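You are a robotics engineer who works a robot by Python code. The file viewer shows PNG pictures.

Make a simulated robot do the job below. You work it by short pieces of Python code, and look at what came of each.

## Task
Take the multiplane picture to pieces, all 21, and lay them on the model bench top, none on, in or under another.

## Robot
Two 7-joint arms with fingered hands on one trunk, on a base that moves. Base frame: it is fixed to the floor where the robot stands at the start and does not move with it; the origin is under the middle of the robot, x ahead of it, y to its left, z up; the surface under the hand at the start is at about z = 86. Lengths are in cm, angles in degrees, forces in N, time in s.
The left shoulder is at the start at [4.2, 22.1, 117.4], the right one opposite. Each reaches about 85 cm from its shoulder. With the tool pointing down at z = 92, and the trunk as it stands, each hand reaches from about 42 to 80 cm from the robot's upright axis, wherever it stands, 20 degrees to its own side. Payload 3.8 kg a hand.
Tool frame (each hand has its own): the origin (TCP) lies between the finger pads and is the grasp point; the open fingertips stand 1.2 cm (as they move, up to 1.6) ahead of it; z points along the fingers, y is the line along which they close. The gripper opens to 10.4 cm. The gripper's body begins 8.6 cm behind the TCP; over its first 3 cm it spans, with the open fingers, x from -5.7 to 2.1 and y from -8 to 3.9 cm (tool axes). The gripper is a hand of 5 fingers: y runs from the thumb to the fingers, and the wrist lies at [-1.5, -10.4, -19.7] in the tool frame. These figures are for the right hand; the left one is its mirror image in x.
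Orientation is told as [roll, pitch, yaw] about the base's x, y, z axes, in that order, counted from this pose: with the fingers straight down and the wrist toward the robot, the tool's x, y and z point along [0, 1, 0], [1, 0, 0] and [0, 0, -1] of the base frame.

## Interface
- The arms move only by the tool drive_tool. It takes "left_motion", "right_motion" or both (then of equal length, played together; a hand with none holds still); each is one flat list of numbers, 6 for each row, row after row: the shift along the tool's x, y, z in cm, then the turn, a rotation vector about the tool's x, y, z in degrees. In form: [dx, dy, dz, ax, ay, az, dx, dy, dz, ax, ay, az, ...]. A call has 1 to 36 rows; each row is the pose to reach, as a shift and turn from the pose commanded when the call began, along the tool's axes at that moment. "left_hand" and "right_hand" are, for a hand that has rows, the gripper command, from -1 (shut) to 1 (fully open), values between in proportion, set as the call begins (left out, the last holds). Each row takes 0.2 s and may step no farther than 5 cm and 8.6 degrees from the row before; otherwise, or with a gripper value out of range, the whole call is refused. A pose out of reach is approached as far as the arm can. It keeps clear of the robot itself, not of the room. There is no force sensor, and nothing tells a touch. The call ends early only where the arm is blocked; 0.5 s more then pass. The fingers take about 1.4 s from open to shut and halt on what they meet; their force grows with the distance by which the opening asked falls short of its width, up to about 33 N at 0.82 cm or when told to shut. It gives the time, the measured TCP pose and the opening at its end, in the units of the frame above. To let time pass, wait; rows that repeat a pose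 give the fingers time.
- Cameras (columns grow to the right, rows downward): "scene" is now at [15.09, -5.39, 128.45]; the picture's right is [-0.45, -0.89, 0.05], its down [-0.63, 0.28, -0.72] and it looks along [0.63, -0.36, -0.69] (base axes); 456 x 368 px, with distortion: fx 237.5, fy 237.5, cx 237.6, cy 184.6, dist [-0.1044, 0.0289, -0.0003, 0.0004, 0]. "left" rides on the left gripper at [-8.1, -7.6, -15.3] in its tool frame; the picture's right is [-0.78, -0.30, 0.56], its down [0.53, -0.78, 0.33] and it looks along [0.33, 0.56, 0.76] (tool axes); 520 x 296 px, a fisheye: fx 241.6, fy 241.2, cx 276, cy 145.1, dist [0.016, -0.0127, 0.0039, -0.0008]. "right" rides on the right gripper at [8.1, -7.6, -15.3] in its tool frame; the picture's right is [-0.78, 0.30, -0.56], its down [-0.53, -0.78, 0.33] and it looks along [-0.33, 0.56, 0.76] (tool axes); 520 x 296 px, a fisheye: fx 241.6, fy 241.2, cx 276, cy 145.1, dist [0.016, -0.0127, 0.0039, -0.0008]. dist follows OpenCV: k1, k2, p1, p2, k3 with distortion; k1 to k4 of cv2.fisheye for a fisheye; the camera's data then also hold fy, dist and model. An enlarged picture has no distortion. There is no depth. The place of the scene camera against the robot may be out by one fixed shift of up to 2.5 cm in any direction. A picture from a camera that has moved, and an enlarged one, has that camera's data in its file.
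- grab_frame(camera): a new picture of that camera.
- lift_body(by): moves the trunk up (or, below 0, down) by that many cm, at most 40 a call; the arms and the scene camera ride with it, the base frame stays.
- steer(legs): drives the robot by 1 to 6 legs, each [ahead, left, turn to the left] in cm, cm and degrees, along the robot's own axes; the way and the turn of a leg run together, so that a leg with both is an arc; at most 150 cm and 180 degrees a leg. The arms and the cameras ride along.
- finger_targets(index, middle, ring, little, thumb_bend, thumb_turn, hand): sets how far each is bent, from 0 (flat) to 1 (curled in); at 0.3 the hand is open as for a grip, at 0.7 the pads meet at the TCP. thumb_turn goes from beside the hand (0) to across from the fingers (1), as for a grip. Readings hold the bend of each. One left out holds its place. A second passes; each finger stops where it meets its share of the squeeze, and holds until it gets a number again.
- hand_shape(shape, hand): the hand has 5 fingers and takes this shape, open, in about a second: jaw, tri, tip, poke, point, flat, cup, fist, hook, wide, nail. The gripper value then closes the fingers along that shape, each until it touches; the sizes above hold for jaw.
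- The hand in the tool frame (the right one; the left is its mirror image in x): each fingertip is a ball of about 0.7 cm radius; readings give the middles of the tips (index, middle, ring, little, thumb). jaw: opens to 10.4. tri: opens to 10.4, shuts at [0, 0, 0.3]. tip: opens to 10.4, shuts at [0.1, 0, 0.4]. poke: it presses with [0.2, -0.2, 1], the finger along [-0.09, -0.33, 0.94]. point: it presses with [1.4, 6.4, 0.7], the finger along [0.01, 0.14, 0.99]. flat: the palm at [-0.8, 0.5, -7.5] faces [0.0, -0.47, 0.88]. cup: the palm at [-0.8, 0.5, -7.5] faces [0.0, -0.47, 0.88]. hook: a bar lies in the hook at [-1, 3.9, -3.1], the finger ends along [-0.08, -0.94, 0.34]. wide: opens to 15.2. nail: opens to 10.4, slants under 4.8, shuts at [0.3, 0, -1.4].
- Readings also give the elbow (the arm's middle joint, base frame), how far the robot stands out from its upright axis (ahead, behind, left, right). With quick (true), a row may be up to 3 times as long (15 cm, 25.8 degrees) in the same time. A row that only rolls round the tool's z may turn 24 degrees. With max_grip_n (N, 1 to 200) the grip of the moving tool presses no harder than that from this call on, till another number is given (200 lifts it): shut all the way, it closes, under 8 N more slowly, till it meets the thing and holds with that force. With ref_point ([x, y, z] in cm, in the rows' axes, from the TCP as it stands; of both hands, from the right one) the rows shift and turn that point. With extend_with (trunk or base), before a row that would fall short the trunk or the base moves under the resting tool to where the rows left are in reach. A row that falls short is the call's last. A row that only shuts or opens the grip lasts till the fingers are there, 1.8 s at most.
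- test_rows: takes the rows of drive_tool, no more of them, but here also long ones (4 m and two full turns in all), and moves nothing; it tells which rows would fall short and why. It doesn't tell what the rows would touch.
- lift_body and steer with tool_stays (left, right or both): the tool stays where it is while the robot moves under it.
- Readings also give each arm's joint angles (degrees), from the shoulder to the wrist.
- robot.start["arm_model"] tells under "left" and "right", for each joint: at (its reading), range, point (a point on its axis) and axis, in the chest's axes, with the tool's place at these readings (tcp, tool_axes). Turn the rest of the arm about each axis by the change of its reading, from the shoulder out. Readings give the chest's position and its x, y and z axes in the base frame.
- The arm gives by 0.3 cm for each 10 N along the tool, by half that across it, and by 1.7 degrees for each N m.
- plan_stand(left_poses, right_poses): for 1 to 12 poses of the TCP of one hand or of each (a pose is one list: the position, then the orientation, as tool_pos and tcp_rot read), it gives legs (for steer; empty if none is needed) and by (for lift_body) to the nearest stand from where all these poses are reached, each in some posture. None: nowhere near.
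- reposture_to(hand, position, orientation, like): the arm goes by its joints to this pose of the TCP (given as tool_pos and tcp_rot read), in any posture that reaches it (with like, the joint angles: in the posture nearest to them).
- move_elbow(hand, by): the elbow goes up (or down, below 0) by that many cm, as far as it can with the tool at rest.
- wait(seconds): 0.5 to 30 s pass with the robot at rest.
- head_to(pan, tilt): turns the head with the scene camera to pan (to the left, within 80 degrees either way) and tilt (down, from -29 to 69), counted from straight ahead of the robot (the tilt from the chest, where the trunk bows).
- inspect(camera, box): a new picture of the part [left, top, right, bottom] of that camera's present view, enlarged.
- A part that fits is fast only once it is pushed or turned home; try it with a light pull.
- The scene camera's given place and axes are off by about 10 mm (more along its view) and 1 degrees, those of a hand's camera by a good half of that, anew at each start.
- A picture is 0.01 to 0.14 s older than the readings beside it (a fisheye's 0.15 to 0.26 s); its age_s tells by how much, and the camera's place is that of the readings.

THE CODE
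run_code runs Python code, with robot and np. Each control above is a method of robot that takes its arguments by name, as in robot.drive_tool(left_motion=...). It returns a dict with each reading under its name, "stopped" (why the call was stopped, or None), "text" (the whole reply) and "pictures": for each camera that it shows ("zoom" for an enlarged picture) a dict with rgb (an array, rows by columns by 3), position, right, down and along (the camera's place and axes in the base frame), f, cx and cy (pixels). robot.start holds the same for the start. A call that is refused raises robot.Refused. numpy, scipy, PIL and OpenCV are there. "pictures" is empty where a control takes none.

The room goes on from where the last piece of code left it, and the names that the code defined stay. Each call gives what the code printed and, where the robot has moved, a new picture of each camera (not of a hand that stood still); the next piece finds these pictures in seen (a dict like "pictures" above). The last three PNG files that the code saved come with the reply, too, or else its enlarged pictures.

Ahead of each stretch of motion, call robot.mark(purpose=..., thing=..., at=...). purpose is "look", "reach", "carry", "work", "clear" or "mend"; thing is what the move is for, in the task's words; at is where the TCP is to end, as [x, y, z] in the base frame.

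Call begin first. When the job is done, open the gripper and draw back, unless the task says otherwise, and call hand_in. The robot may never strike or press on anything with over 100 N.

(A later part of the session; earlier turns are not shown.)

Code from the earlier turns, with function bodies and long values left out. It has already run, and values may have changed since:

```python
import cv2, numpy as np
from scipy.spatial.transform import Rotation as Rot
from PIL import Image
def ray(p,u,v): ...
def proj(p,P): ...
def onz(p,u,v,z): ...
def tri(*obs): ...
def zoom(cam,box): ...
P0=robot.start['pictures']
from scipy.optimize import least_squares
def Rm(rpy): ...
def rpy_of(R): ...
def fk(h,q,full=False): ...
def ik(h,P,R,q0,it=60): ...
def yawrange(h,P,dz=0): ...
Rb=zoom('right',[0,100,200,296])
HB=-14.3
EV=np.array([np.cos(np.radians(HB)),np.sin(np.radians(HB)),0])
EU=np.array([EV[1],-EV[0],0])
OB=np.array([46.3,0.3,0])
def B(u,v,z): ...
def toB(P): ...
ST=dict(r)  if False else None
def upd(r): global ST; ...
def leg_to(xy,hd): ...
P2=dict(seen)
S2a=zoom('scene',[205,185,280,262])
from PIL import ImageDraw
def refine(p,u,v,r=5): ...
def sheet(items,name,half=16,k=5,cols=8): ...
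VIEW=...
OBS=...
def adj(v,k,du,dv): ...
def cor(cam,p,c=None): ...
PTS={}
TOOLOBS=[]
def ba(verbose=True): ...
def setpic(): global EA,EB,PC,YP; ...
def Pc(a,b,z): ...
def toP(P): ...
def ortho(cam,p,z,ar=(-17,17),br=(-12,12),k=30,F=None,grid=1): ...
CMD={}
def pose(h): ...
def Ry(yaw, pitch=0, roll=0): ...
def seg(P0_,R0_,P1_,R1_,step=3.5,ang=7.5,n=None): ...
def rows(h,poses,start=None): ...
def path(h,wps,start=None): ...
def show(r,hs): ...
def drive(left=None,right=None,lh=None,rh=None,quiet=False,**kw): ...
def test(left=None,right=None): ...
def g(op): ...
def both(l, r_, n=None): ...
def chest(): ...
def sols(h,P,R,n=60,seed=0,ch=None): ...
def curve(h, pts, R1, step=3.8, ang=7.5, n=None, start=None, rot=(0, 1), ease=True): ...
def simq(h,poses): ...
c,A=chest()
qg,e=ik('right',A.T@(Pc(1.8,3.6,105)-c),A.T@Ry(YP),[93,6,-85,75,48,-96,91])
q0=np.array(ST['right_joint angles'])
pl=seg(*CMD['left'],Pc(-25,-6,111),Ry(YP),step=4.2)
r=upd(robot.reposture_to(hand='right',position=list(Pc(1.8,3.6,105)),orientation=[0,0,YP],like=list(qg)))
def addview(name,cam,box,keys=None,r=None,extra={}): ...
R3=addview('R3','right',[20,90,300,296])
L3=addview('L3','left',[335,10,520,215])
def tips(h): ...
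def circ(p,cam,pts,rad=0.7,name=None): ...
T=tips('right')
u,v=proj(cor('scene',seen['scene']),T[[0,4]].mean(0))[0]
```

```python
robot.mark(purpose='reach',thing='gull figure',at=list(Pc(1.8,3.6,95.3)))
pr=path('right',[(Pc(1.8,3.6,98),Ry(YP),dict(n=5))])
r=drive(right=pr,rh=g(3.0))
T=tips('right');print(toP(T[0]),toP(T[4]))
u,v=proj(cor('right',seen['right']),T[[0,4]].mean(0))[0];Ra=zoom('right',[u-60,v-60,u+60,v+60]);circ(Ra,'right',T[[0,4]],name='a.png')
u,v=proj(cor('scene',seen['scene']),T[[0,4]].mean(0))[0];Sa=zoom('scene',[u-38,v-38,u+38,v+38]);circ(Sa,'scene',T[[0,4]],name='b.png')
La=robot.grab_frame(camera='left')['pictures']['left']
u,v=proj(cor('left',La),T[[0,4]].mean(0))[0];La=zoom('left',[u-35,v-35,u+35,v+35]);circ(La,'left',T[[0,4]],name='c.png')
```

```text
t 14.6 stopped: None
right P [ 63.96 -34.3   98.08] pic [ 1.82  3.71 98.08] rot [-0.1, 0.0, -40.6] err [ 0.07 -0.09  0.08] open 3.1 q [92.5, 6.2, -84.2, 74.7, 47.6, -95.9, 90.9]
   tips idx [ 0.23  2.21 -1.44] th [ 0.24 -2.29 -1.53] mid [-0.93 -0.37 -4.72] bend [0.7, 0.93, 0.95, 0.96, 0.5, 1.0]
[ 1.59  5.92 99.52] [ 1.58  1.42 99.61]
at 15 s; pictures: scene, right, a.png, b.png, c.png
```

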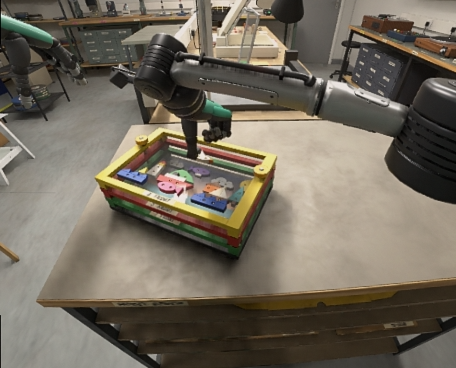

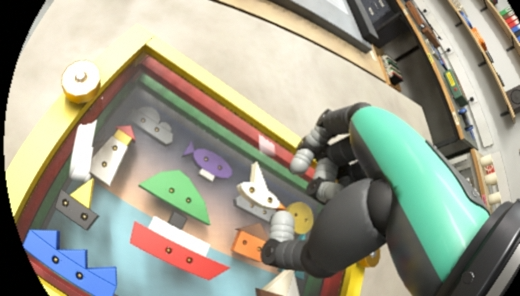

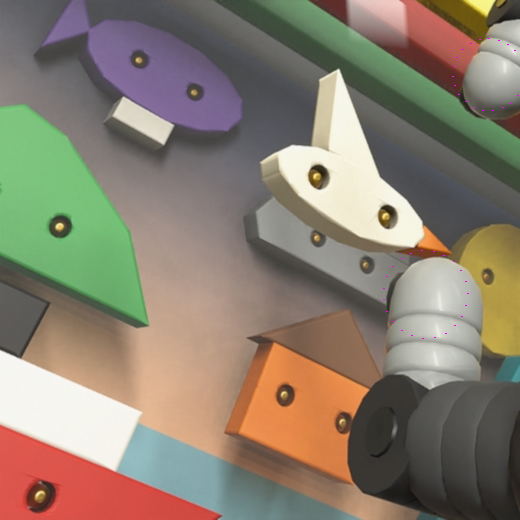

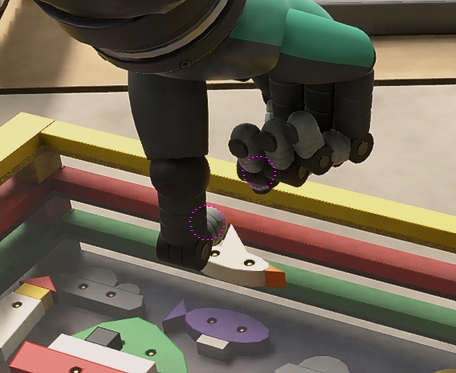

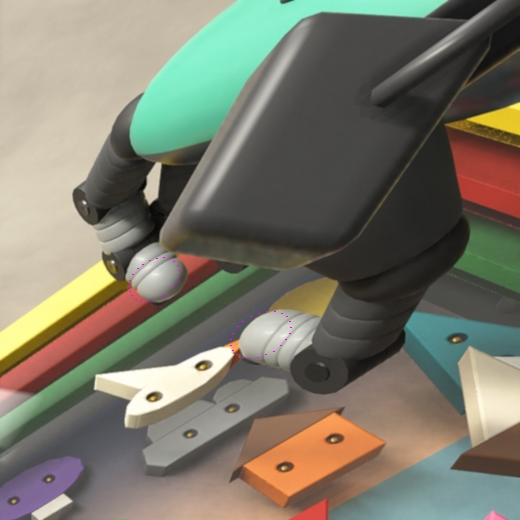

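```python
TOOLOBS+=[('left',La,T[0],156,274,.08),('left',La,T[4],269,339,.1),('right',Ra,T[4],435,297,.08),('right',Ra,T[0],500,82,.1)]
VIEW['Ra']=('right',Ra);OBS['Ra']={k:refine(Ra,*uv,15) for k,uv in dict(gull1=(318,177),gull2=(387,216),air1=(140,60),air2=(194,92),hill2=(61,227),house1=(285,395),ship2=(41,496),sun1=(488,276)).items()}
OBS['Ra'].update(cloudR1=(318,238),cloudR2=(367,265))
VIEW['La']=('left',La);OBS['La']={k:refine(La,*uv,12) for k,uv in dict(gull1=(154,397),gull2=(203,366),air1=(14,501),air2=(49,479),house1=(285,467),house2=(334,439),cloudR1=(190,434),cloudR2=(232,408),tree1=(457,339)).items()}
VIEW['Sa']=('scene',Sa);OBS['Sa']={k:refine(Sa,*uv,8) for k,uv in dict(gull2=(249,262),air1=(213,322),air2=(241,329),hill2=(151,352)).items()}
s=ba();setpic();print(PC,YP)
for k in['cFL','cFR','nutL','nutR','gull1','gull2','fish1','fish2','waveL1','waveR1','ship1','hill1','sun1','bFR']:print(k,toP(PTS[k]))
print([(np.array([u,v])-proj(cor(c,p),P)[0]).round(1) for c,p,P,u,v,s in TOOLOBS])
def drop(cam,p,top,bot,ztop):
    q=cor(cam,p);P=onz(q,*top,ztop);zs=np.arange(0,4,.01);uv=proj(q,P-np.outer(zs,[0,0,1]));e=np.linalg.norm(uv-bot,axis=1);return toP(P),zs[e.argmin()],e.min()
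zt=PTS['gull1'][2]
print('gull',drop('left',La,(95,376),(100,391),zt),drop('left',La,(132,408),(136,428),zt))
print('house',drop('left',La,(277,489),(277,506),PTS['house1'][2]),drop('right',Ra,(236,430),(224,433),PTS['house1'][2]))
print('wave',drop('scene',S2a,(136,113),(138,132),zt),'bar',drop('scene',S2a,(148,192),(150,213),PTS['cFR'][2]),'foot',drop('scene',S2a,(206,211),(203,258),PTS['cFR'][2]),'base',drop('scene',S2a,(206,211),(203,361),PTS['cFR'][2]),drop('scene',S2a,(206,211),(203,344),PTS['cFR'][2]))
```

```text
rms 0.7007092247321717
[('R0', 'cFR', array([ 3.3, -0.7])), ('S2', 'bFR', array([ 2.4, -1.5]))]
scene [ 0.48  0.12  1.2   0.1  -0.07  0.13 -0.91  0.07 -1.47]
left [-0.36  0.29 -0.68  0.06  0.57 -0.18 -0.   -0.    0.  ]
right [-0.37 -0.38  0.72 -0.13  0.11  0.17 -0.    0.    0.  ]
[ 62.43 -30.5    0.  ] -40.76965720054411
cFL [-15.93 -10.98  96.01]
cFR [ 15.98 -10.95  95.98]
nutL [-14.88   2.99  97.64]
nutR [14.87  3.02 97.64]
gull1 [ 0.27  3.62 96.11]
gull2 [ 2.07  3.62 96.12]
fish1 [-1.29 -7.19 96.14]
fish2 [ 0.47 -7.18 96.14]
waveL1 [-9.88 -7.54 96.09]
waveR1 [ 7.88 -7.57 96.11]
ship1 [-3.11 -3.2  93.34]
hill1 [-4.71  1.81 90.54]
sun1 [10.16  6.82 88.53]
bFR [ 15.98 -10.82  86.54]
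[array([-1.2, -2.9]), array([3.7, 6.8]), array([-0.4, -0.8]), array([3.1, 5.3])]
gull (array([-0.29,  5.9 , 96.11]), np.float64(0.87), np.float64(6.575319182396705)) (array([-0.49,  3.65, 96.11]), np.float64(1.16), np.float64(7.372300506549185))
house (array([ 3.04, -0.13, 90.53]), np.float64(1.02), np.float64(7.2879292406029785)) (array([ 3.04, -0.48, 90.53]), np.float64(0.6900000000000001), np.float64(3.540015336238189))
wave (array([11.98, -8.04, 96.11]), np.float64(1.03), np.float64(0.9295805990208007)) bar (array([ 13.83, -10.97,  95.98]), np.float64(1.16), np.float64(0.9750594778723887)) foot (array([ 15.93, -10.91,  95.98]), np.float64(2.66), np.float64(2.676901532698775)) base (array([ 15.93, -10.91,  95.98]), np.float64(3.99), np.float64(80.9844026809424)) (array([ 15.93, -10.91,  95.98]), np.float64(3.99), np.float64(63.994810983107236))
at 15 s; pictures: none, as the robot has not moved
```

```python
def look(h,name='a.png',half=55,P=None):
    T=tips(h);p=robot.grab_frame(camera=h)['pictures'][h]
    u,v=proj(cor(h,p),T[[0,4]].mean(0) if P is None else P)[0];z=zoom(h,[u-half,v-half,u+half,min(v+half,296)]);Image.fromarray(z['rgb']).save(name);return z
def lookfrom(cam,P,name='b.png',half=38):
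    p=robot.grab_frame(camera=cam)['pictures'][cam];H,W=p['rgb'].shape[:2]
    u,v=proj(cor(cam,p),P)[0];u=np.clip(u,half,W-half);v=np.clip(v,half,H-half);z=zoom(cam,[u-half,v-half,u+half,v+half]);Image.fromarray(z['rgb']).save(name);return z
pr=path('right',[(Pc(2.1,3.62,95.3),Ry(YP),dict(n=2)),(Pc(2.1,3.62,94.45),None,dict(n=2))])
r=drive(right=pr)
r=drive(right=[CMD['right']],rh=-1,max_grip_n=12)
T=tips('right');print(toP(T[0]),toP(T[4]))
look('right');lookfrom('left',PTS['gull2'],half=25);
```

```text
t 16.0 stopped: None
right P [ 63.86 -34.46  94.48] pic [ 2.07  3.67 94.48] rot [0.0, 0.0, -40.6] err [ 0.06 -0.01  0.03] open 3.1 q [90.2, 6.8, -87.0, 75.1, 46.3, -93.0, 93.1]
   tips idx [ 0.23  2.21 -1.44] th [ 0.24 -2.29 -1.53] mid [-0.93 -0.37 -4.72] bend [0.7, 0.93, 0.95, 0.96, 0.5, 1.0]
t 17.3 stopped: None
right P [ 63.86 -34.49  94.53] pic [ 2.09  3.69 94.53] rot [0.1, 0.0, -40.7] err [ 0.06 -0.04  0.08] open 1.02 q [90.2, 6.8, -87.0, 75.1, 46.3, -93.1, 93.1]
   tips idx [ 0.32  1.15 -1.39] th [ 0.18 -1.42 -1.51] mid [-0.93 -0.37 -4.72] bend [0.74, 0.93, 0.95, 0.96, 0.5, 1.0]
[ 1.78  4.84 95.92] [ 1.92  2.27 96.04]
at 17 s; pictures: scene, right, a.png, b.png
```

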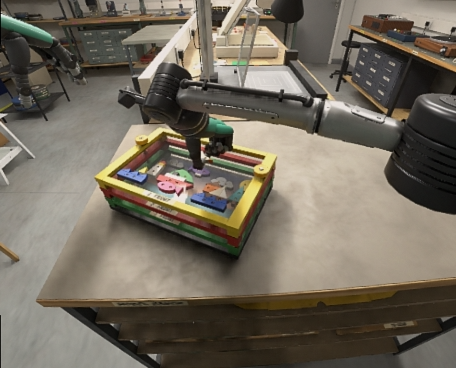

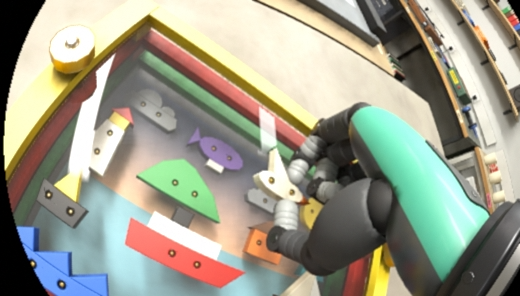

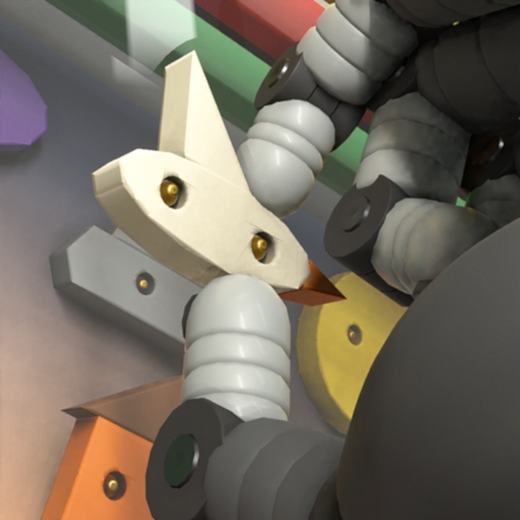

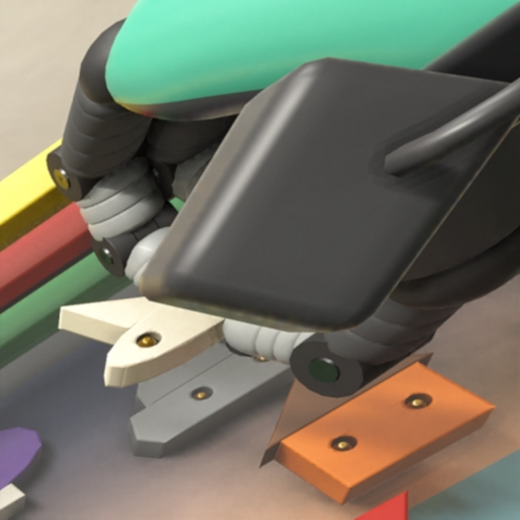

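```python
def up(h,dz,n): 
    P,R=CMD[h];return seg(P,R,P+[0,0,dz],R,n=n)
robot.mark(purpose='work',thing='gull figure',at=list(CMD['right'][0]+[0,0,3]))
P,R=CMD['right']
r=drive(right=[(P+[0,0,z],R) for z in(.3,.7,1.2,2,3)])
look('right');lookfrom('left',PTS['gull2']+[0,0,1.5],half=25);
```

```text
t 18.8 stopped: None
right P [ 63.69 -34.48  97.42] pic [ 2.2   3.55 97.42] rot [0.0, 0.0, -40.7] err [-0.11 -0.03 -0.03] open 0.72 q [92.3, 6.8, -84.7, 75.4, 47.6, -95.6, 91.4]
   tips idx [ 0.38  1.01 -1.44] th [ 0.13 -1.25 -1.53] mid [-0.76 -0.18 -5.75] bend [0.74, 1.0, 1.0, 1.0, 0.5, 1.0]
at 19 s; pictures: scene, right, a.png, b.png
```

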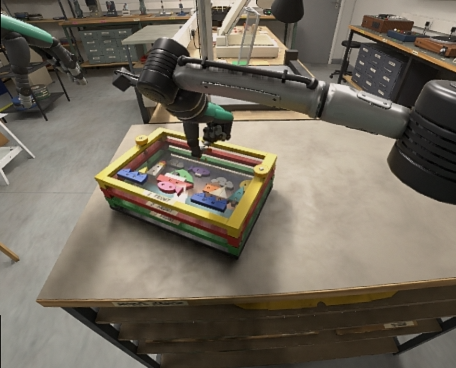

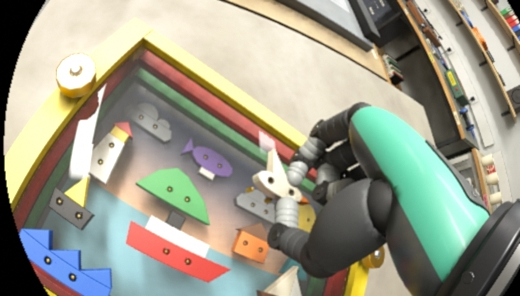

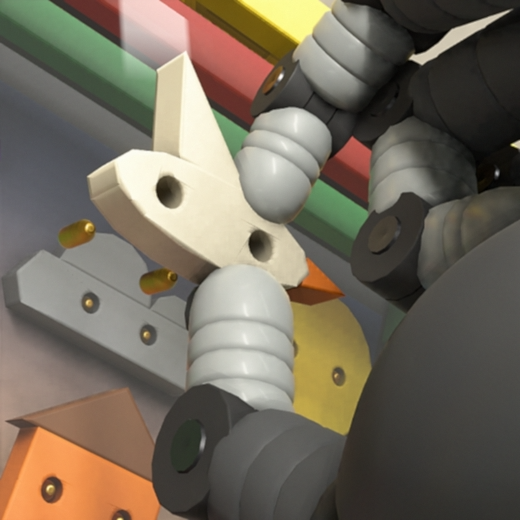

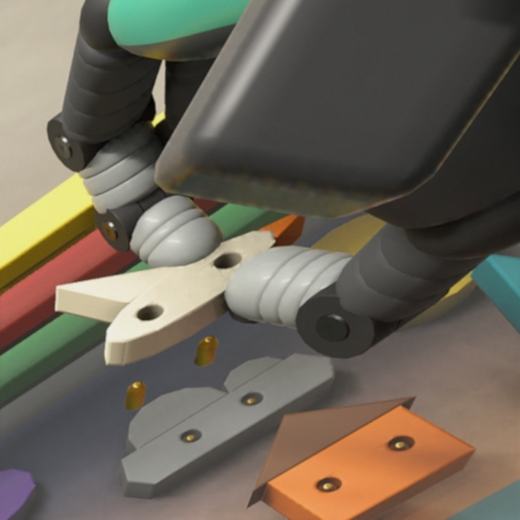

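```python
za=look('right');zb=lookfrom('left',PTS['gull2']+[0,0,1.5],half=25)
for a,b in[((68,239),(134,403)),((148,285),(204,359)),((90,228),(139,385)),((173,276),(210,340)),((169,192),(150,313)),((260,245),(228,261))]:
    X,e=tri((cor('right',za),*a),(cor('left',zb),*b));print(toP(X),e)
for k in('scene',):P0[k]['hd']=0
print(tri((cor('left',P0['left']),329,248),(cor('right',Rb),112.5,203.5),(cor('scene',P0['scene']),126,241),(cor('scene',P2['scene']),37,299)))
# bench height by texture match between the two right-hand views and the left one
def orth_arr(cam,p,z,ur,vr,k=4):
    q=cor(cam,p);U,V=np.meshgrid(np.arange(*ur,1/k),np.arange(*vr,1/k));W=OB+U.reshape(-1,1)*EU+V.reshape(-1,1)*EV+[0,0,z];uv=proj(q,W).astype(np.float32)
    im=cv2.remap(cv2.cvtColor(p['rgb'],cv2.COLOR_RGB2GRAY).astype(np.float32),uv[:,0].reshape(U.shape),uv[:,1].reshape(U.shape),cv2.INTER_CUBIC)
    return cv2.GaussianBlur(im,(0,0),1.2)-cv2.GaussianBlur(im,(0,0),7)
for A_,B_ in[(('right',P2['right']),('left',P2['left'])),(('right',P2['right']),('scene',P2['scene'])),(('left',P0['left']),('left',P2['left']))]:
    zs=np.arange(85,88,.1);cs=[np.corrcoef(orth_arr(*A_,z,(54,72),(8,40)).ravel(),orth_arr(*B_,z,(54,72),(8,40)).ravel())[0,1] for z in zs];print(zs[np.argmax(cs)],max(cs))
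print(robot.plan_stand(left_poses=[list(B(43,40,88.5))+[0,0,HB-90]],right_poses=[list(B(73,40,88.5))+[0,0,HB+90]])['text'])
```

```text
[ 0.59  3.76 94.74] [0.07, 0.07]
[ 2.34  3.67 94.93] [0.09, 0.09]
[ 0.78  3.96 95.16] [0.04, 0.04]
[ 2.74  4.04 95.02] [0.08, 0.08]
[ 0.6   3.88 98.14] [0.05, 0.05]
[ 2.28  3.73 98.46] [0.06, 0.06]
(array([46.19,  0.26, 85.78]), [0.19, 0.31, 0.08, 0.29])
86.09999999999994 0.8295155007623558
86.19999999999993 0.8958961446136517
85.0 0.14020410943227238
legs: [[7.5, -22.5, 0.0]]
by: -20.0
at 19 s; pictures: scene, a.png, b.png
```

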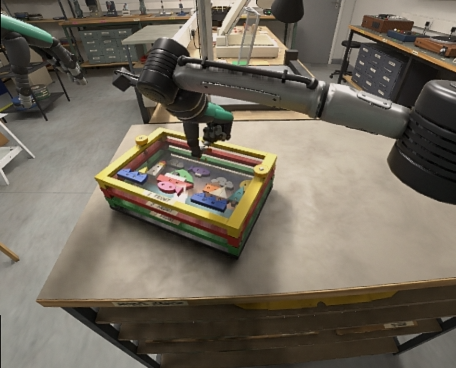

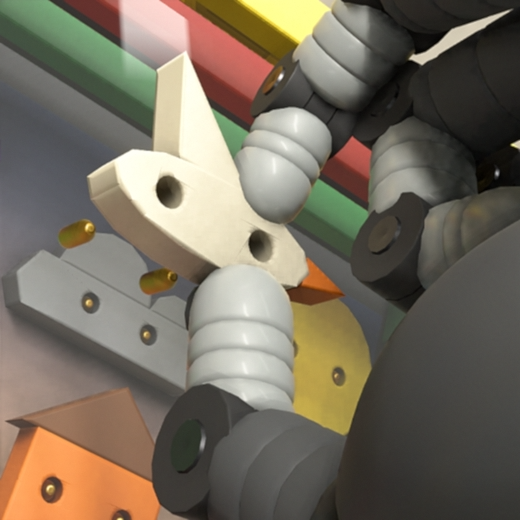

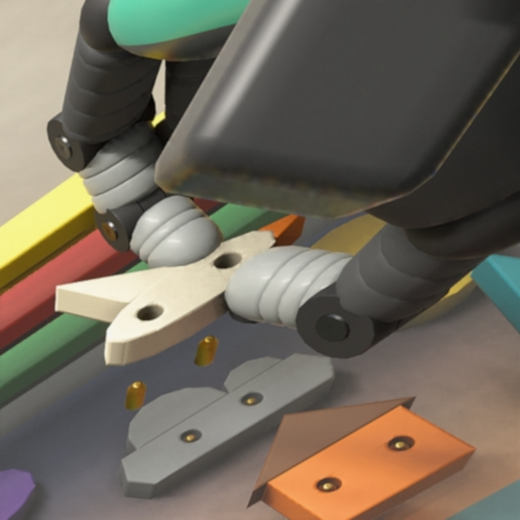

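```python
ZB=86.15
def arc(h,P1,R1,zc,step=4.0,start=None,tail=(1.6,0.5),rad=4,via=None,ang=7.5):
    P0_,R0_=start or CMD[h];P1=np.array(P1,float);R1=R0_ if R1 is None else R1
    E=P1+[0,0,tail[0] if tail else 0];zc=max(zc,E[2])
    pts=[P0_]
    if zc>P0_[2]+0.3:pts.append(np.r_[P0_[:2],zc])
    for w in (via or []):pts.append(np.array(w,float))
    if zc>E[2]+0.3:pts.append(np.r_[E[:2],zc])
    pts.append(E);W=[pts[0]]
    for i in range(1,len(pts)-1):
        a,b,c=pts[i-1],pts[i],pts[i+1];la,lc=np.linalg.norm(b-a),np.linalg.norm(c-b)
        ra=min(rad,la*(1 if i==1 else .5));rc=min(rad,lc*(1 if i==len(pts)-2 else .5))
        s0=b+(a-b)/la*ra;s1=b+(c-b)/lc*rc
        W+=[(1-t)**2*s0+2*t*(1-t)*b+t*t*s1 for t in np.linspace(0,1,12)]
    W.append(pts[-1]);W=np.array(W);d=np.diff(W,axis=0);s=np.r_[0,np.cumsum(np.linalg.norm(d,axis=1))];sh=np.r_[0,np.cumsum(np.linalg.norm(d[:,:2],axis=1)+0.15*np.abs(d[:,2]))]
    rv=Rot.from_matrix(R0_.T@R1).as_rotvec();A=np.degrees(np.linalg.norm(rv))
    cost=np.r_[0,np.cumsum(np.maximum(np.diff(s)/step,np.diff(sh)/max(sh[-1],1e-6)*A/ang))];n=max(1,int(np.ceil(cost[-1])));out=[]
    for x in np.arange(1,n+1)/n*cost[-1]:
        out.append((np.array([np.interp(x,cost,W[:,i]) for i in range(3)]),R0_@Rot.from_rotvec(rv*np.interp(x,cost,sh)/max(sh[-1],1e-6)).as_matrix()))
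    if tail: out+=[(P1+[0,0,z],R1) for z in tuple(tail[1:])+(0,)]
    return out
def ok(**kw):
    t=test(**kw)
    if 'fall short' in t: print(t);return False
    return True
for v in(24,17.5,11,4.5):
    print(v,[ 'fall short' not in test(right=arc('right',B(u,v,ZB-.6),Ry(HB),101)) for u in(44,50,59,68)])
pr=arc('right',B(52,24,ZB-.6),Ry(HB),101)
print(np.array([toB(p) for p,_ in pr]));print(simq('right',pr)[-1])
robot.mark(purpose='carry',thing='gull figure',at=list(pr[-1][0]))
if ok(right=pr):
    r=drive(right=pr);look('right')
```

```text
24 [True, True, True, True]
17.5 [True, True, True, True]
11 [True, True, True, True]
4.5 [True, False, False, True]
[[ 31.    25.43 100.54]
 [ 34.64  25.18 101.  ]
 [ 38.35  24.93 101.  ]
 [ 42.06  24.68 101.  ]
 [ 45.77  24.43 101.  ]
 [ 49.46  24.17 100.83]
 [ 51.87  24.01  98.29]
 [ 52.    24.    94.58]
 [ 52.    24.    90.87]
 [ 52.    24.    87.15]
 [ 52.    24.    86.05]
 [ 52.    24.    85.55]]
[ 77.34  52.32 -85.92 100.98  44.41 -59.43  60.37   0.  ]
t 21.6 stopped: None
right P [ 56.67 -55.99  85.5 ] pic [23.07 12.28 85.5 ] rot [-0.2, 0.1, -14.5] err [-0.04  0.03 -0.05] open 0.71 q [77.8, 52.3, -86.5, 101.2, 44.3, -59.7, 60.9]
   tips idx [ 0.37  0.96 -1.46] th [ 0.28 -1.29 -1.46] mid [-0.77 -0.17 -5.83] bend [0.75, 1.0, 1.0, 1.0, 0.5, 1.0]
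at 22 s; pictures: scene, right, a.png
```

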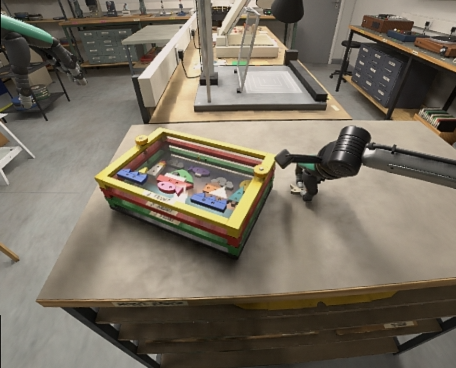

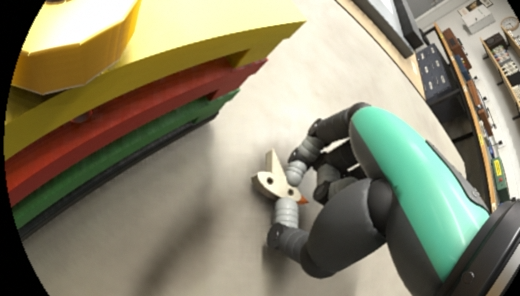

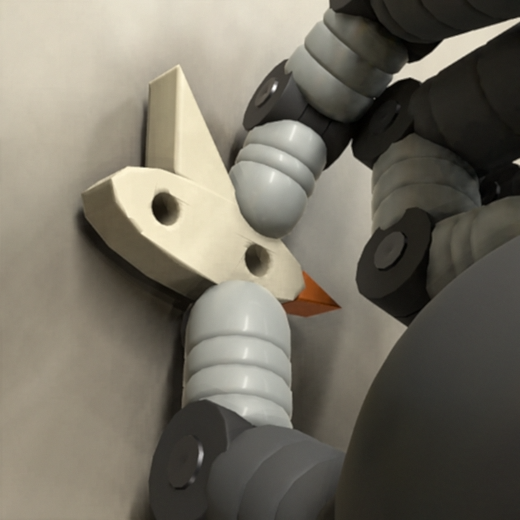

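```python
T=tips('right');zs_=lookfrom('scene',T[[0,4]].mean(0),name='b.png',half=20);za=look('right',half=40)
q=cor('right',za)
print(T[0],T[4],proj(q,T[[0,4]]),proj(cor('scene',zs_),T[[0,4]]))
```

```text
[ 57.7  -55.87  86.96] [ 55.49 -55.39  86.96] [[278.71 166.56]
 [232.97 347.55]] [[218.11 160.35]
 [243.24 219.53]]
at 22 s; pictures: b.png, a.png
```

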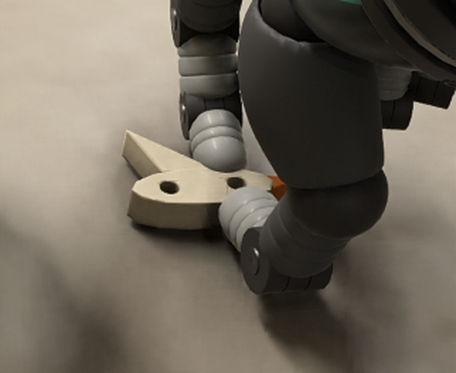

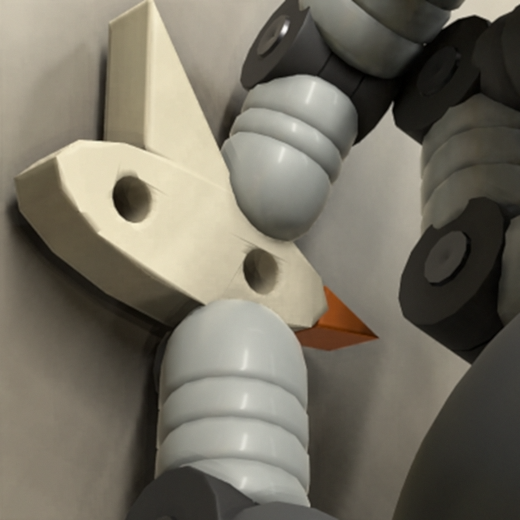

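```python
P,R=pose('right')
for n,a,b in[('h1',(169,187),(132,199)),('h2',(236,182),(261,270)),('wing',(127,129),(149,0)),('tail top',(132,193),(62,153)),('tail bot',(128,214),(17,178)),('idx',(218,146),(277,186)),('th',(246,212),(233,372))]:
    X,e=tri((cor('scene',zs_),*a),(cor('right',za),*b));print(n,R.T@(X-P),X[2].round(2),e)
print(ST['right_fingertips'])
```

```text
h1 [ 2.25 -0.7  -2.11] 87.6 [0.07, 0.07]
h2 [ 0.46 -0.56 -2.02] 87.52 [0.09, 0.09]
wing [ 2.94  1.34 -2.31] 87.79 [0.08, 0.08]
tail top [ 3.09 -0.54 -1.82] 87.31 [0.02, 0.02]
tail bot [ 3.2  -0.78 -1.28] 86.77 [0.06, 0.06]
idx [ 0.93  0.05 -2.71] 88.21 [0.13, 0.13]
th [ 0.54 -1.8  -2.17] 87.67 [0.08, 0.08]
[[0.37, 0.96, -1.46], [-0.77, -0.17, -5.83], [-2.51, -0.5, -6.49], [-3.63, -0.66, -7.0], [0.28, -1.29, -1.46]]
at 22 s; pictures: none, as the robot has not moved
```

```python
def release(h,op,dz=(0,0,0.6,2.0,5.0)):
    P,R=CMD[h]
    return drive(**{h:[(P+[0,0,z],R) for z in dz],h[0]+'h':g(op)},quiet=True)
def shape(h,s):
    r=upd(robot.hand_shape(shape=s,hand=h));print(s,r[h+'_opening'],r[h+'_fingertips'])
robot.mark(purpose='clear',thing='gull figure',at=list(CMD['right'][0]+[0,0,15]))
r=release('right',2.6,dz=(0,0,0,0.6,2.5,6,10,14))
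Rf=Ry(YP+90)
robot.mark(purpose='reach',thing='fish figure',at=list(Pc(0.15,-7.2,96.3)))
shape('right','tip')
pr=arc('right',Pc(0.15,-7.2,99),Rf,102,tail=None)
print(simq('right',pr).round(0)[[0,-1]])
if ok(right=pr):
    r=drive(right=pr,rh=g(6.4));T=tips('right');print(toP(T[0]),toP(T[4]))
    z=look('right',half=70);circ(z,'right',T[[0,4]],name='a.png');lookfrom('left',Pc(0,-7.2,97),half=40)
```

```text
tip 9.56 [[-0.04, 5.77, 0.14], [-0.8, -0.45, -4.78], [-2.5, -0.62, -5.48], [-3.59, -0.86, -6.25], [0.04, -5.78, 0.13]]
[[ 91.  52. -77. 106.  62. -74.  49.   0.]
 [ 88.  20. -79.  92.  78. -62.   7.   0.]]
t 27.8 stopped: None
right P [ 56.9  -25.72  99.06] pic [-0.   -7.31 99.06] rot [0.1, 0.0, 49.6] err [0.02 0.19 0.06] open 6.53 q [88.3, 20.2, -78.2, 91.4, 78.5, -62.3, 6.8]
   tips idx [-0.04  3.94  0.41] th [-0.05 -3.85  0.31] mid [-0.77 -0.38 -4.64] bend [0.45, 0.93, 0.95, 0.96, 0.45, 1.0]
[-3.94 -7.3  98.65] [ 3.85 -7.24 98.75]
at 28 s; pictures: scene, right, a.png, b.png
```

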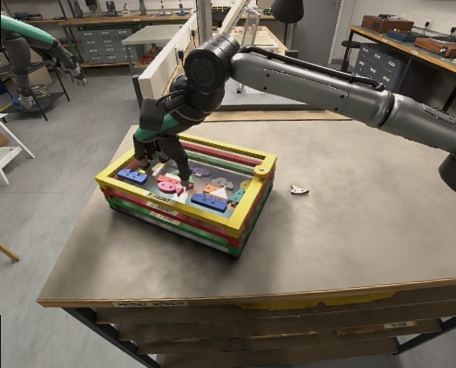

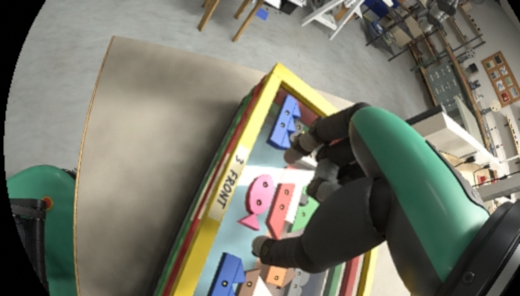

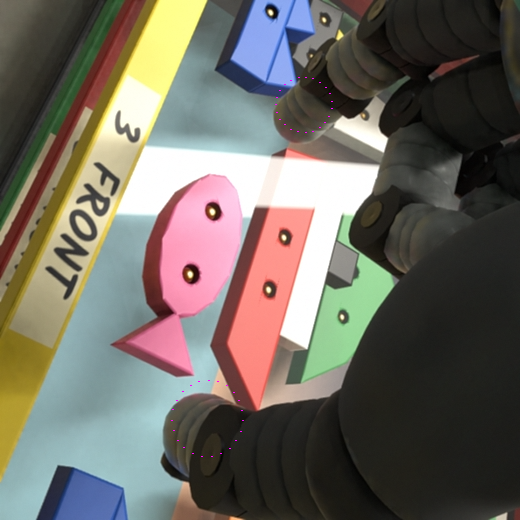

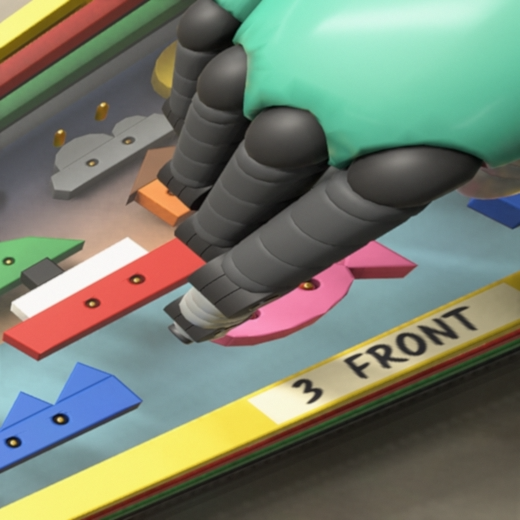

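```python
VIEW['Rc']=('right',z);OBS['Rc']={k:refine(z,*uv,12) for k,uv in dict(fish1=(213,211),fish2=(191,273),ship1=(285,237),ship2=(270,290),hill2=(343,317),waveL2=(271,13)).items()}
R4=addview('R4','right',[170,50,340,296],keys=['waveL1','waveL2','fish1','fish2','ship1','ship2','waveR1','waveR2','house1'])
q=cor('right',R4);print([(k,(np.array(uv)-proj(q,PTS[k])[0]).round(1).tolist()) for k,uv in OBS['R4'].items()])
s=ba();setpic();print(PC,YP)
for k in['cFL','nutL','nutR','gull1','fish1','fish2','waveL1','waveR1','ship1','hill1','sun1','bFR']:print(k,toP(PTS[k]))
circ(z,'right',T[[0,4]],name='a.png');ortho('right',z,PTS['fish1'][2],(-7,7),(-11,-2),k=60).save('b.png')
```

```text
Traceback (most recent call last):
  File "code33", line 2, in <module>
    VIEW['Rc']=('right',z);OBS['Rc']={k:refine(z,*uv,12) for k,uv in dict(fish1=(213,211),fish2=(191,273),ship1=(285,237),ship2=(270,290),hill2=(343,317),waveL2=(271,13)).items()}
                                        ~~~~~~^^^^^^^^^^
  File "code13", line 9, in refine
    ring=c[(rr>r-1)&(rr<=r+.3)];bg=np.median(ring,0)
         ~^^^^^^^^^^^^^^^^^^^^^
IndexError: boolean index did not match indexed array along axis 0; size of axis is 0 but size of corresponding boolean axis is 25
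at 28 s; pictures: none, as the robot has not moved
```

```python
VIEW['Rc']=('right',z);OBS['Rc']={k:refine(z,*uv,12) for k,uv in dict(fish1=(213,211),fish2=(191,273),ship1=(285,237),ship2=(270,290),hill2=(343,317)).items()};OBS['Rc']['waveL2']=(271,13)
R4=addview('R4','right',[170,50,340,296],keys=['waveL1','waveL2','fish1','fish2','ship1','ship2','waveR1'])
q=cor('right',R4);print([(k,(np.array(uv)-proj(q,PTS[k])[0]).round(1).tolist()) for k,uv in OBS['R4'].items()])
s=ba();setpic();print(PC,YP)
for k in['cFL','nutL','nutR','gull1','fish1','fish2','waveL1','waveR1','ship1','hill1','sun1','bFR']:print(k,toP(PTS[k]))
circ(z,'right',T[[0,4]],name='a.png');ortho('right',z,PTS['fish1'][2],(-7,7),(-11,-2),k=60).save('b.png')
```

```text
[('waveL1', [-0.3, -0.5]), ('waveL2', [-5.5, -3.3]), ('fish1', [-4.6, -4.3]), ('fish2', [-4.4, -4.3]), ('ship1', [-4.3, -4.8]), ('ship2', [-0.6, -2.9]), ('waveR1', [-1.2, -10.3])]
rms 0.9315901013810863
[('R0', 'cFR', array([ 3.2, -0.8])), ('S2', 'bFR', array([ 2.5, -1.3])), ('Rc', 'hill2', array([0., 4.])), ('R4', 'waveL1', array([-3.9, -2.2])), ('R4', 'waveL2', array([2.3, 1.3])), ('R4', 'ship2', array([-4.1, -2.3]))]
scene [ 0.51  0.13  1.12  0.13 -0.08  0.08 -1.03  0.2  -1.43]
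left [-0.49  0.44 -0.83  0.06  0.57 -0.23  0.    0.   -0.  ]
right [-0.38 -0.4   0.42 -0.19  0.17  0.13 -0.   -0.   -0.  ]
[ 62.36 -30.36   0.  ] -40.754694432383225
cFL [-15.95 -11.01  96.06]
nutL [-14.93   3.    97.68]
nutR [14.9   3.03 97.7 ]
gull1 [ 0.27  3.64 96.16]
fish1 [-1.28 -7.21 96.19]
fish2 [ 0.5  -7.2  96.19]
waveL1 [-9.9  -7.53 96.14]
waveR1 [ 7.87 -7.57 96.18]
ship1 [-3.16 -3.22 93.36]
hill1 [-4.73  1.82 90.56]
sun1 [10.19  6.83 88.58]
bFR [ 16.03 -10.84  86.58]
at 28 s; pictures: a.png, b.png
```

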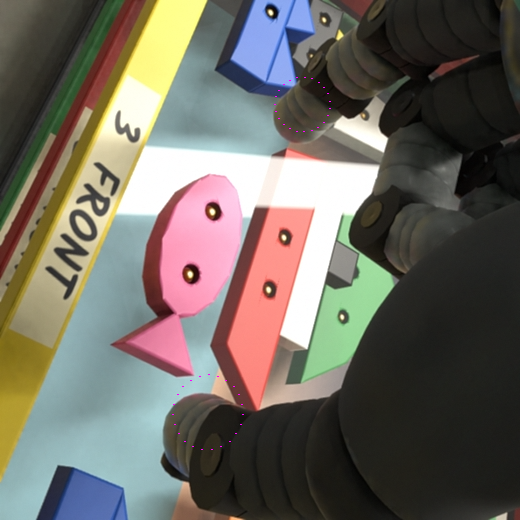

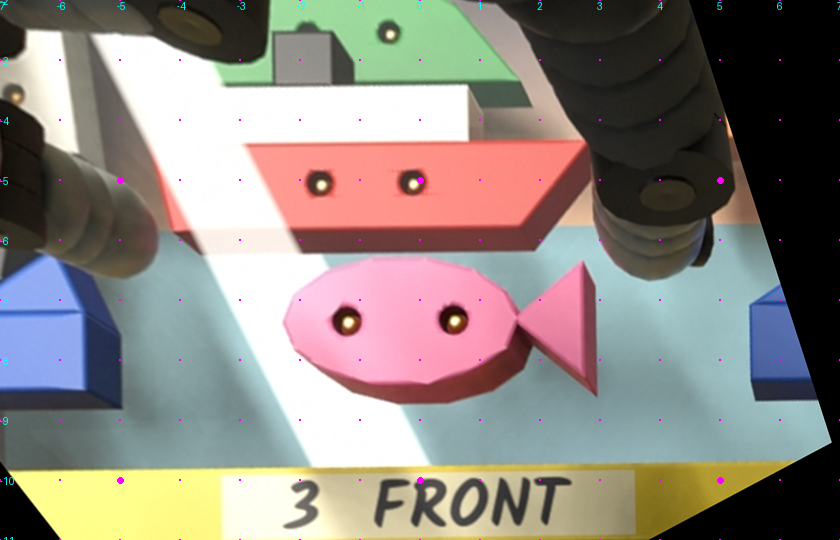

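```python
for k in('waveL1','ship2','waveL2'):OBS['R4'].pop(k,None)
OBS['Rc'].pop('hill2');s=ba(False);setpic()
pr=path('right',[(Pc(0.2,-7.25,97.2),Rf,dict(n=1)),(Pc(0.2,-7.25,96.3),None,dict(n=2))])
r=drive(right=pr)
r=drive(right=[CMD['right']],rh=-1,max_grip_n=8)
look('right',name='a.png',half=60)
robot.mark(purpose='work',thing='fish figure',at=list(CMD['right'][0]+[0,0,3]))
def lift(h,zs=(.3,.7,1.2,2,3)):
    P,R=CMD[h];return drive(**{h:[(P+[0,0,z],R) for z in zs]})
r=lift('right');look('right',name='b.png',half=60);
```

```text
t 28.7 stopped: None
right P [ 56.71 -25.66  96.4 ] pic [ 0.12 -7.34 96.4 ] rot [0.1, -0.2, 49.3] err [-0.02  0.12  0.1 ] open 6.5 q [87.0, 20.7, -80.8, 91.8, 77.0, -59.1, 7.3]
   tips idx [-0.04  3.94  0.41] th [-0.11 -3.97  0.36] mid [-0.77 -0.38 -4.64] bend [0.45, 0.93, 0.95, 0.96, 0.45, 1.0]
t 29.4 stopped: None
right P [ 56.71 -25.66  96.42] pic [ 0.12 -7.34 96.42] rot [0.1, -0.2, 49.3] err [-0.02  0.12  0.12] open 5.8 q [87.0, 20.7, -80.8, 91.8, 77.0, -59.1, 7.3]
   tips idx [0.01 3.47 0.37] th [-0.01 -3.6   0.3 ] mid [-0.77 -0.38 -4.64] bend [0.48, 0.93, 0.95, 0.96, 0.47, 1.0]
t 30.9 stopped: None
right P [ 56.82 -25.78  99.25] pic [ 0.14 -7.18 99.25] rot [0.1, -0.1, 49.3] err [ 0.09  0.   -0.05] open 2.42 q [89.2, 20.4, -78.6, 91.9, 79.0, -62.1, 7.5]
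   tips idx [0.02 1.78 0.36] th [-0.01 -2.04  0.3 ] mid [-0.73 -0.45 -4.92] bend [0.61, 0.94, 0.96, 0.97, 0.6, 1.0]
at 31 s; pictures: scene, right, a.png, b.png
```

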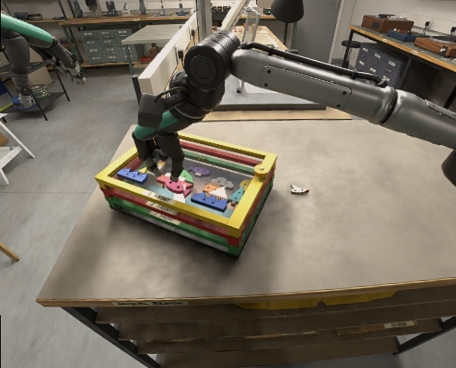

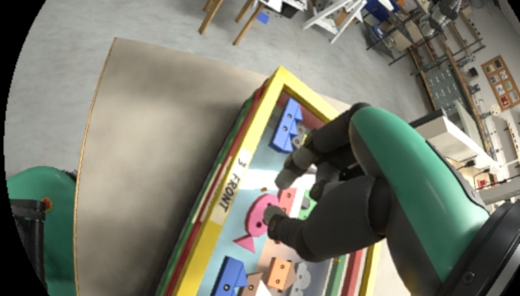

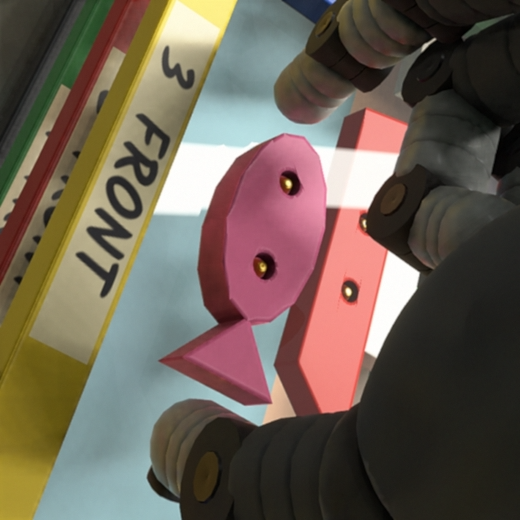

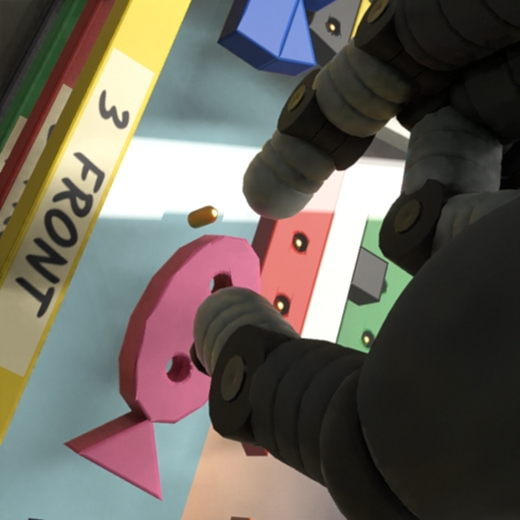

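```python
z=look('right',name='a.png',half=50,P=Pc(1.8,-7.2,96.2));zs_=lookfrom('scene',Pc(1.8,-7.2,96.2),name='b.png',half=22);zl=lookfrom('left',Pc(1.8,-7.2,96.2),name='c.png',half=24)
```

```text
at 32 s; pictures: a.png, b.png, c.png
```

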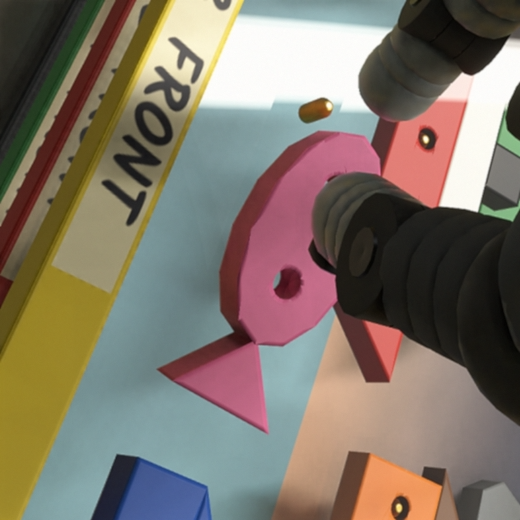

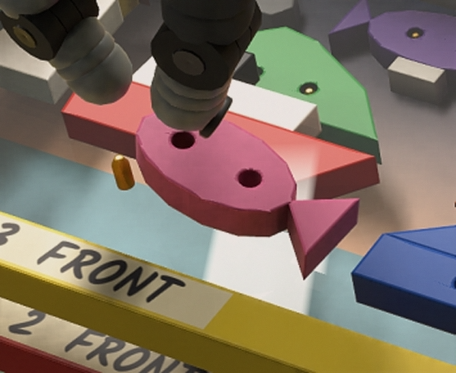

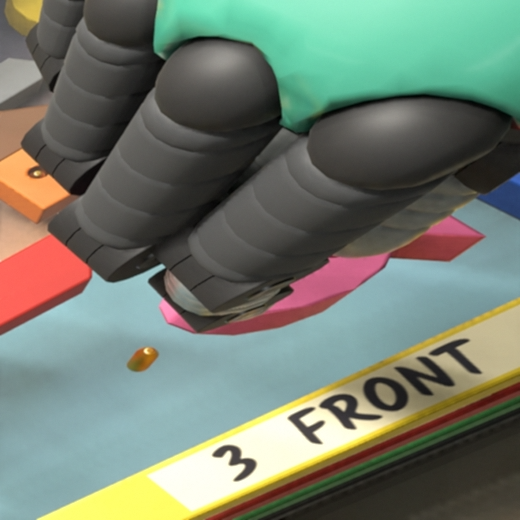

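```python
M=dict(h1=(-1.28,0,0),h2=(.5,0,0),nose=(-2.28,0,0),neck=(1.62,0,0),tb=(2.72,1.05,0),tf=(2.72,-1.05,0),tfb=(2.72,-1.05,-.95))
ob=[('scene',zs_,dict(h1=(183,139),h2=(249,178),tb=(359,199),tf=(305,253),tfb=(304,278),nose=(140,121),neck=(292,201))),('right',z,dict(h2=(288,282),tb=(268,433),tf=(174,379),neck=(255,343),tfb=(157,369))),('left',zl,dict(tf=(484,235),neck=(389,253)))]
def fp(x,m): 
    w=Rot.from_rotvec(x[3:]).apply(m)+x[:3];return Pc(*w)
def res(x): return np.concatenate([(proj(cor(c,p),fp(x,M[k]))[0]-uv)/p['f']*(30 if c!='right' else 20) for c,p,o in ob for k,uv in o.items()])
s=least_squares(res,[1.5,-7.2,96.8,0,0,0],loss='soft_l1',f_scale=.1);print(s.x[:3],np.degrees(s.x[3:]),np.abs(s.fun).max())
for k in M:print(k,toP(fp(s.x,M[k])))
r=upd(robot.test_rows(right_motion=[0,0,0,0,0,0])) if False else None
print(ST['right_opening'])
```

```text
[ 1.92 -7.06 96.86] [ 8.96 15.   -1.93] 1.0691477891210805
h1 [ 0.69 -7.05 97.19]
h2 [ 2.41 -7.07 96.73]
nose [-0.28 -7.03 97.45]
neck [ 3.49 -7.08 96.44]
tb [ 4.61 -6.06 96.31]
tf [ 4.49 -8.13 96.  ]
tfb [ 4.25 -7.98 95.09]
2.42
at 32 s; pictures: none, as the robot has not moved
```

```python
def grip(h,w,n=12):
    r=drive(**{h:[CMD[h]],h[0]+'h':-1},max_grip_n=n,quiet=True)
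    for i in range(3):
        if r[h+'_opening']<w+0.05:break
        print('still',r[h+'_opening'],r['time']);o=r[h+'_opening'];r=upd(robot.wait(seconds=0.6))
        if abs(o-r[h+'_opening'])<0.05:break
    show(r,[h]);T=tips(h);print('   tips pic',toP(T[0]),toP(T[4]));return r
robot.mark(purpose='mend',thing='fish figure',at=list(Pc(1.5,-6.9,97.1)))
pr=seg(*CMD['right'],Pc(1.5,-6.9,99.3),Ry(YP),ang=11.5)
pr=[(p,R) for p,R in seg(*CMD['right'],Pc(1.5,-6.9,99.3),Ry(YP),ang=8.3)]+path('right',[(Pc(1.5,-6.9,97.15),None,dict(n=3))],start=(Pc(1.5,-6.9,99.3),Ry(YP)))
if ok(right=pr):
    r=drive(right=pr,rh=g(3.0));T=tips('right');print(toP(T[0]),toP(T[4]))
    look('right',half=45);lookfrom('scene',Pc(1.8,-7.2,96.2),name='b.png',half=22);lookfrom('left',Pc(1.8,-7.2,96.2),name='c.png',half=24)
```

```text
t 34.9 stopped: None
right P [ 56.12 -26.9   97.21] pic [ 1.44 -6.98 97.21] rot [0.0, 0.3, -40.6] err [-0.02  0.09  0.06] open 2.71 q [94.7, 2.6, -88.8, 87.9, 53.3, -103.5, 106.9]
   tips idx [0.01 2.14 0.45] th [-0.03 -2.22  0.35] mid [-0.82 -0.35 -4.63] bend [0.58, 0.93, 0.95, 0.96, 0.6, 1.0]
[ 1.43 -4.84 96.75] [ 1.48 -9.2  96.87]
at 35 s; pictures: scene, right, a.png, b.png, c.png
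```

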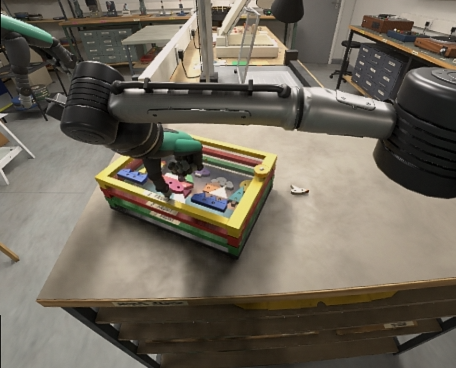

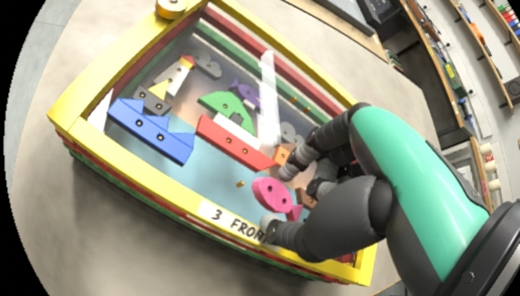

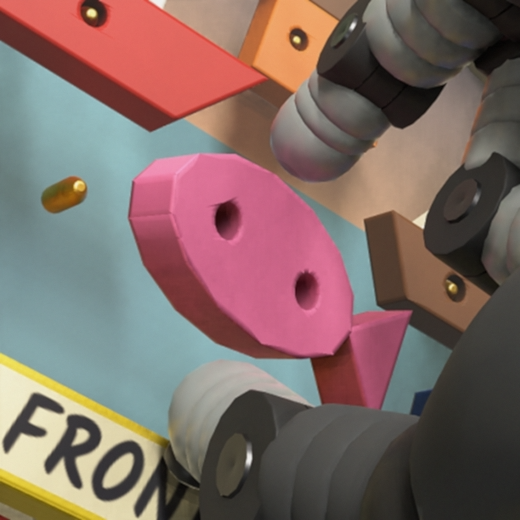

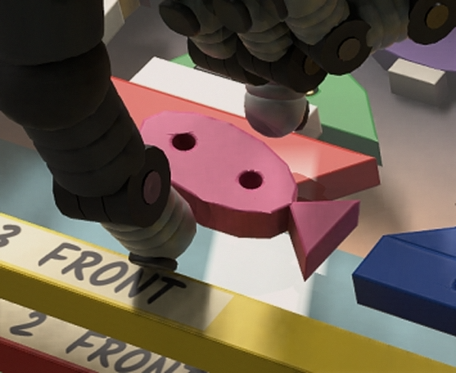

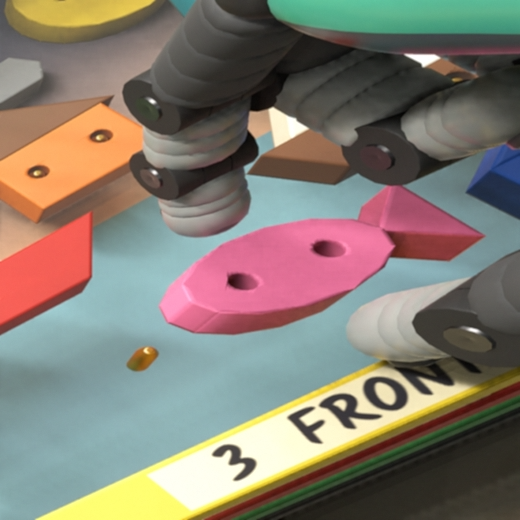

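```python
za=look('right',half=45);zs_=lookfrom('scene',Pc(1.8,-7.2,96.2),name='b.png',half=22);zl=lookfrom('left',Pc(1.8,-7.2,96.2),name='c.png',half=24)
for n,a,b,c in[('h1',(228,219),(184,141),(242,281)),('h2',(307,290),(250,179),(328,248)),('idx',(314,139),(275,107),(200,200)),('th',(222,412),(160,228),(385,326)),('pin',(80,186),None,(151,352)),('pinbase',(52,201),None,(137,364))]:
    o=[(cor('right',za),*a),(cor('left',zl),*c)]+([(cor('scene',zs_),*b)] if b else [])
    X,e=tri(*o);print(n,toP(X),e)
```

```text
h1 [ 0.59 -7.01 97.1 ] [0.08, 0.07, 0.03]
h2 [ 2.33 -7.14 96.72] [0.1, 0.09, 0.02]
idx [ 1.64 -4.93 96.87] [0.17, 0.2, 0.07]
th [ 1.53 -9.26 96.82] [0.15, 0.14, 0.02]
pin [-1.08 -7.2  95.78] [0.03, 0.03]
pinbase [-0.93 -7.08 94.6 ] [0.01, 0.01]
at 35 s; pictures: a.png, b.png, c.png
```

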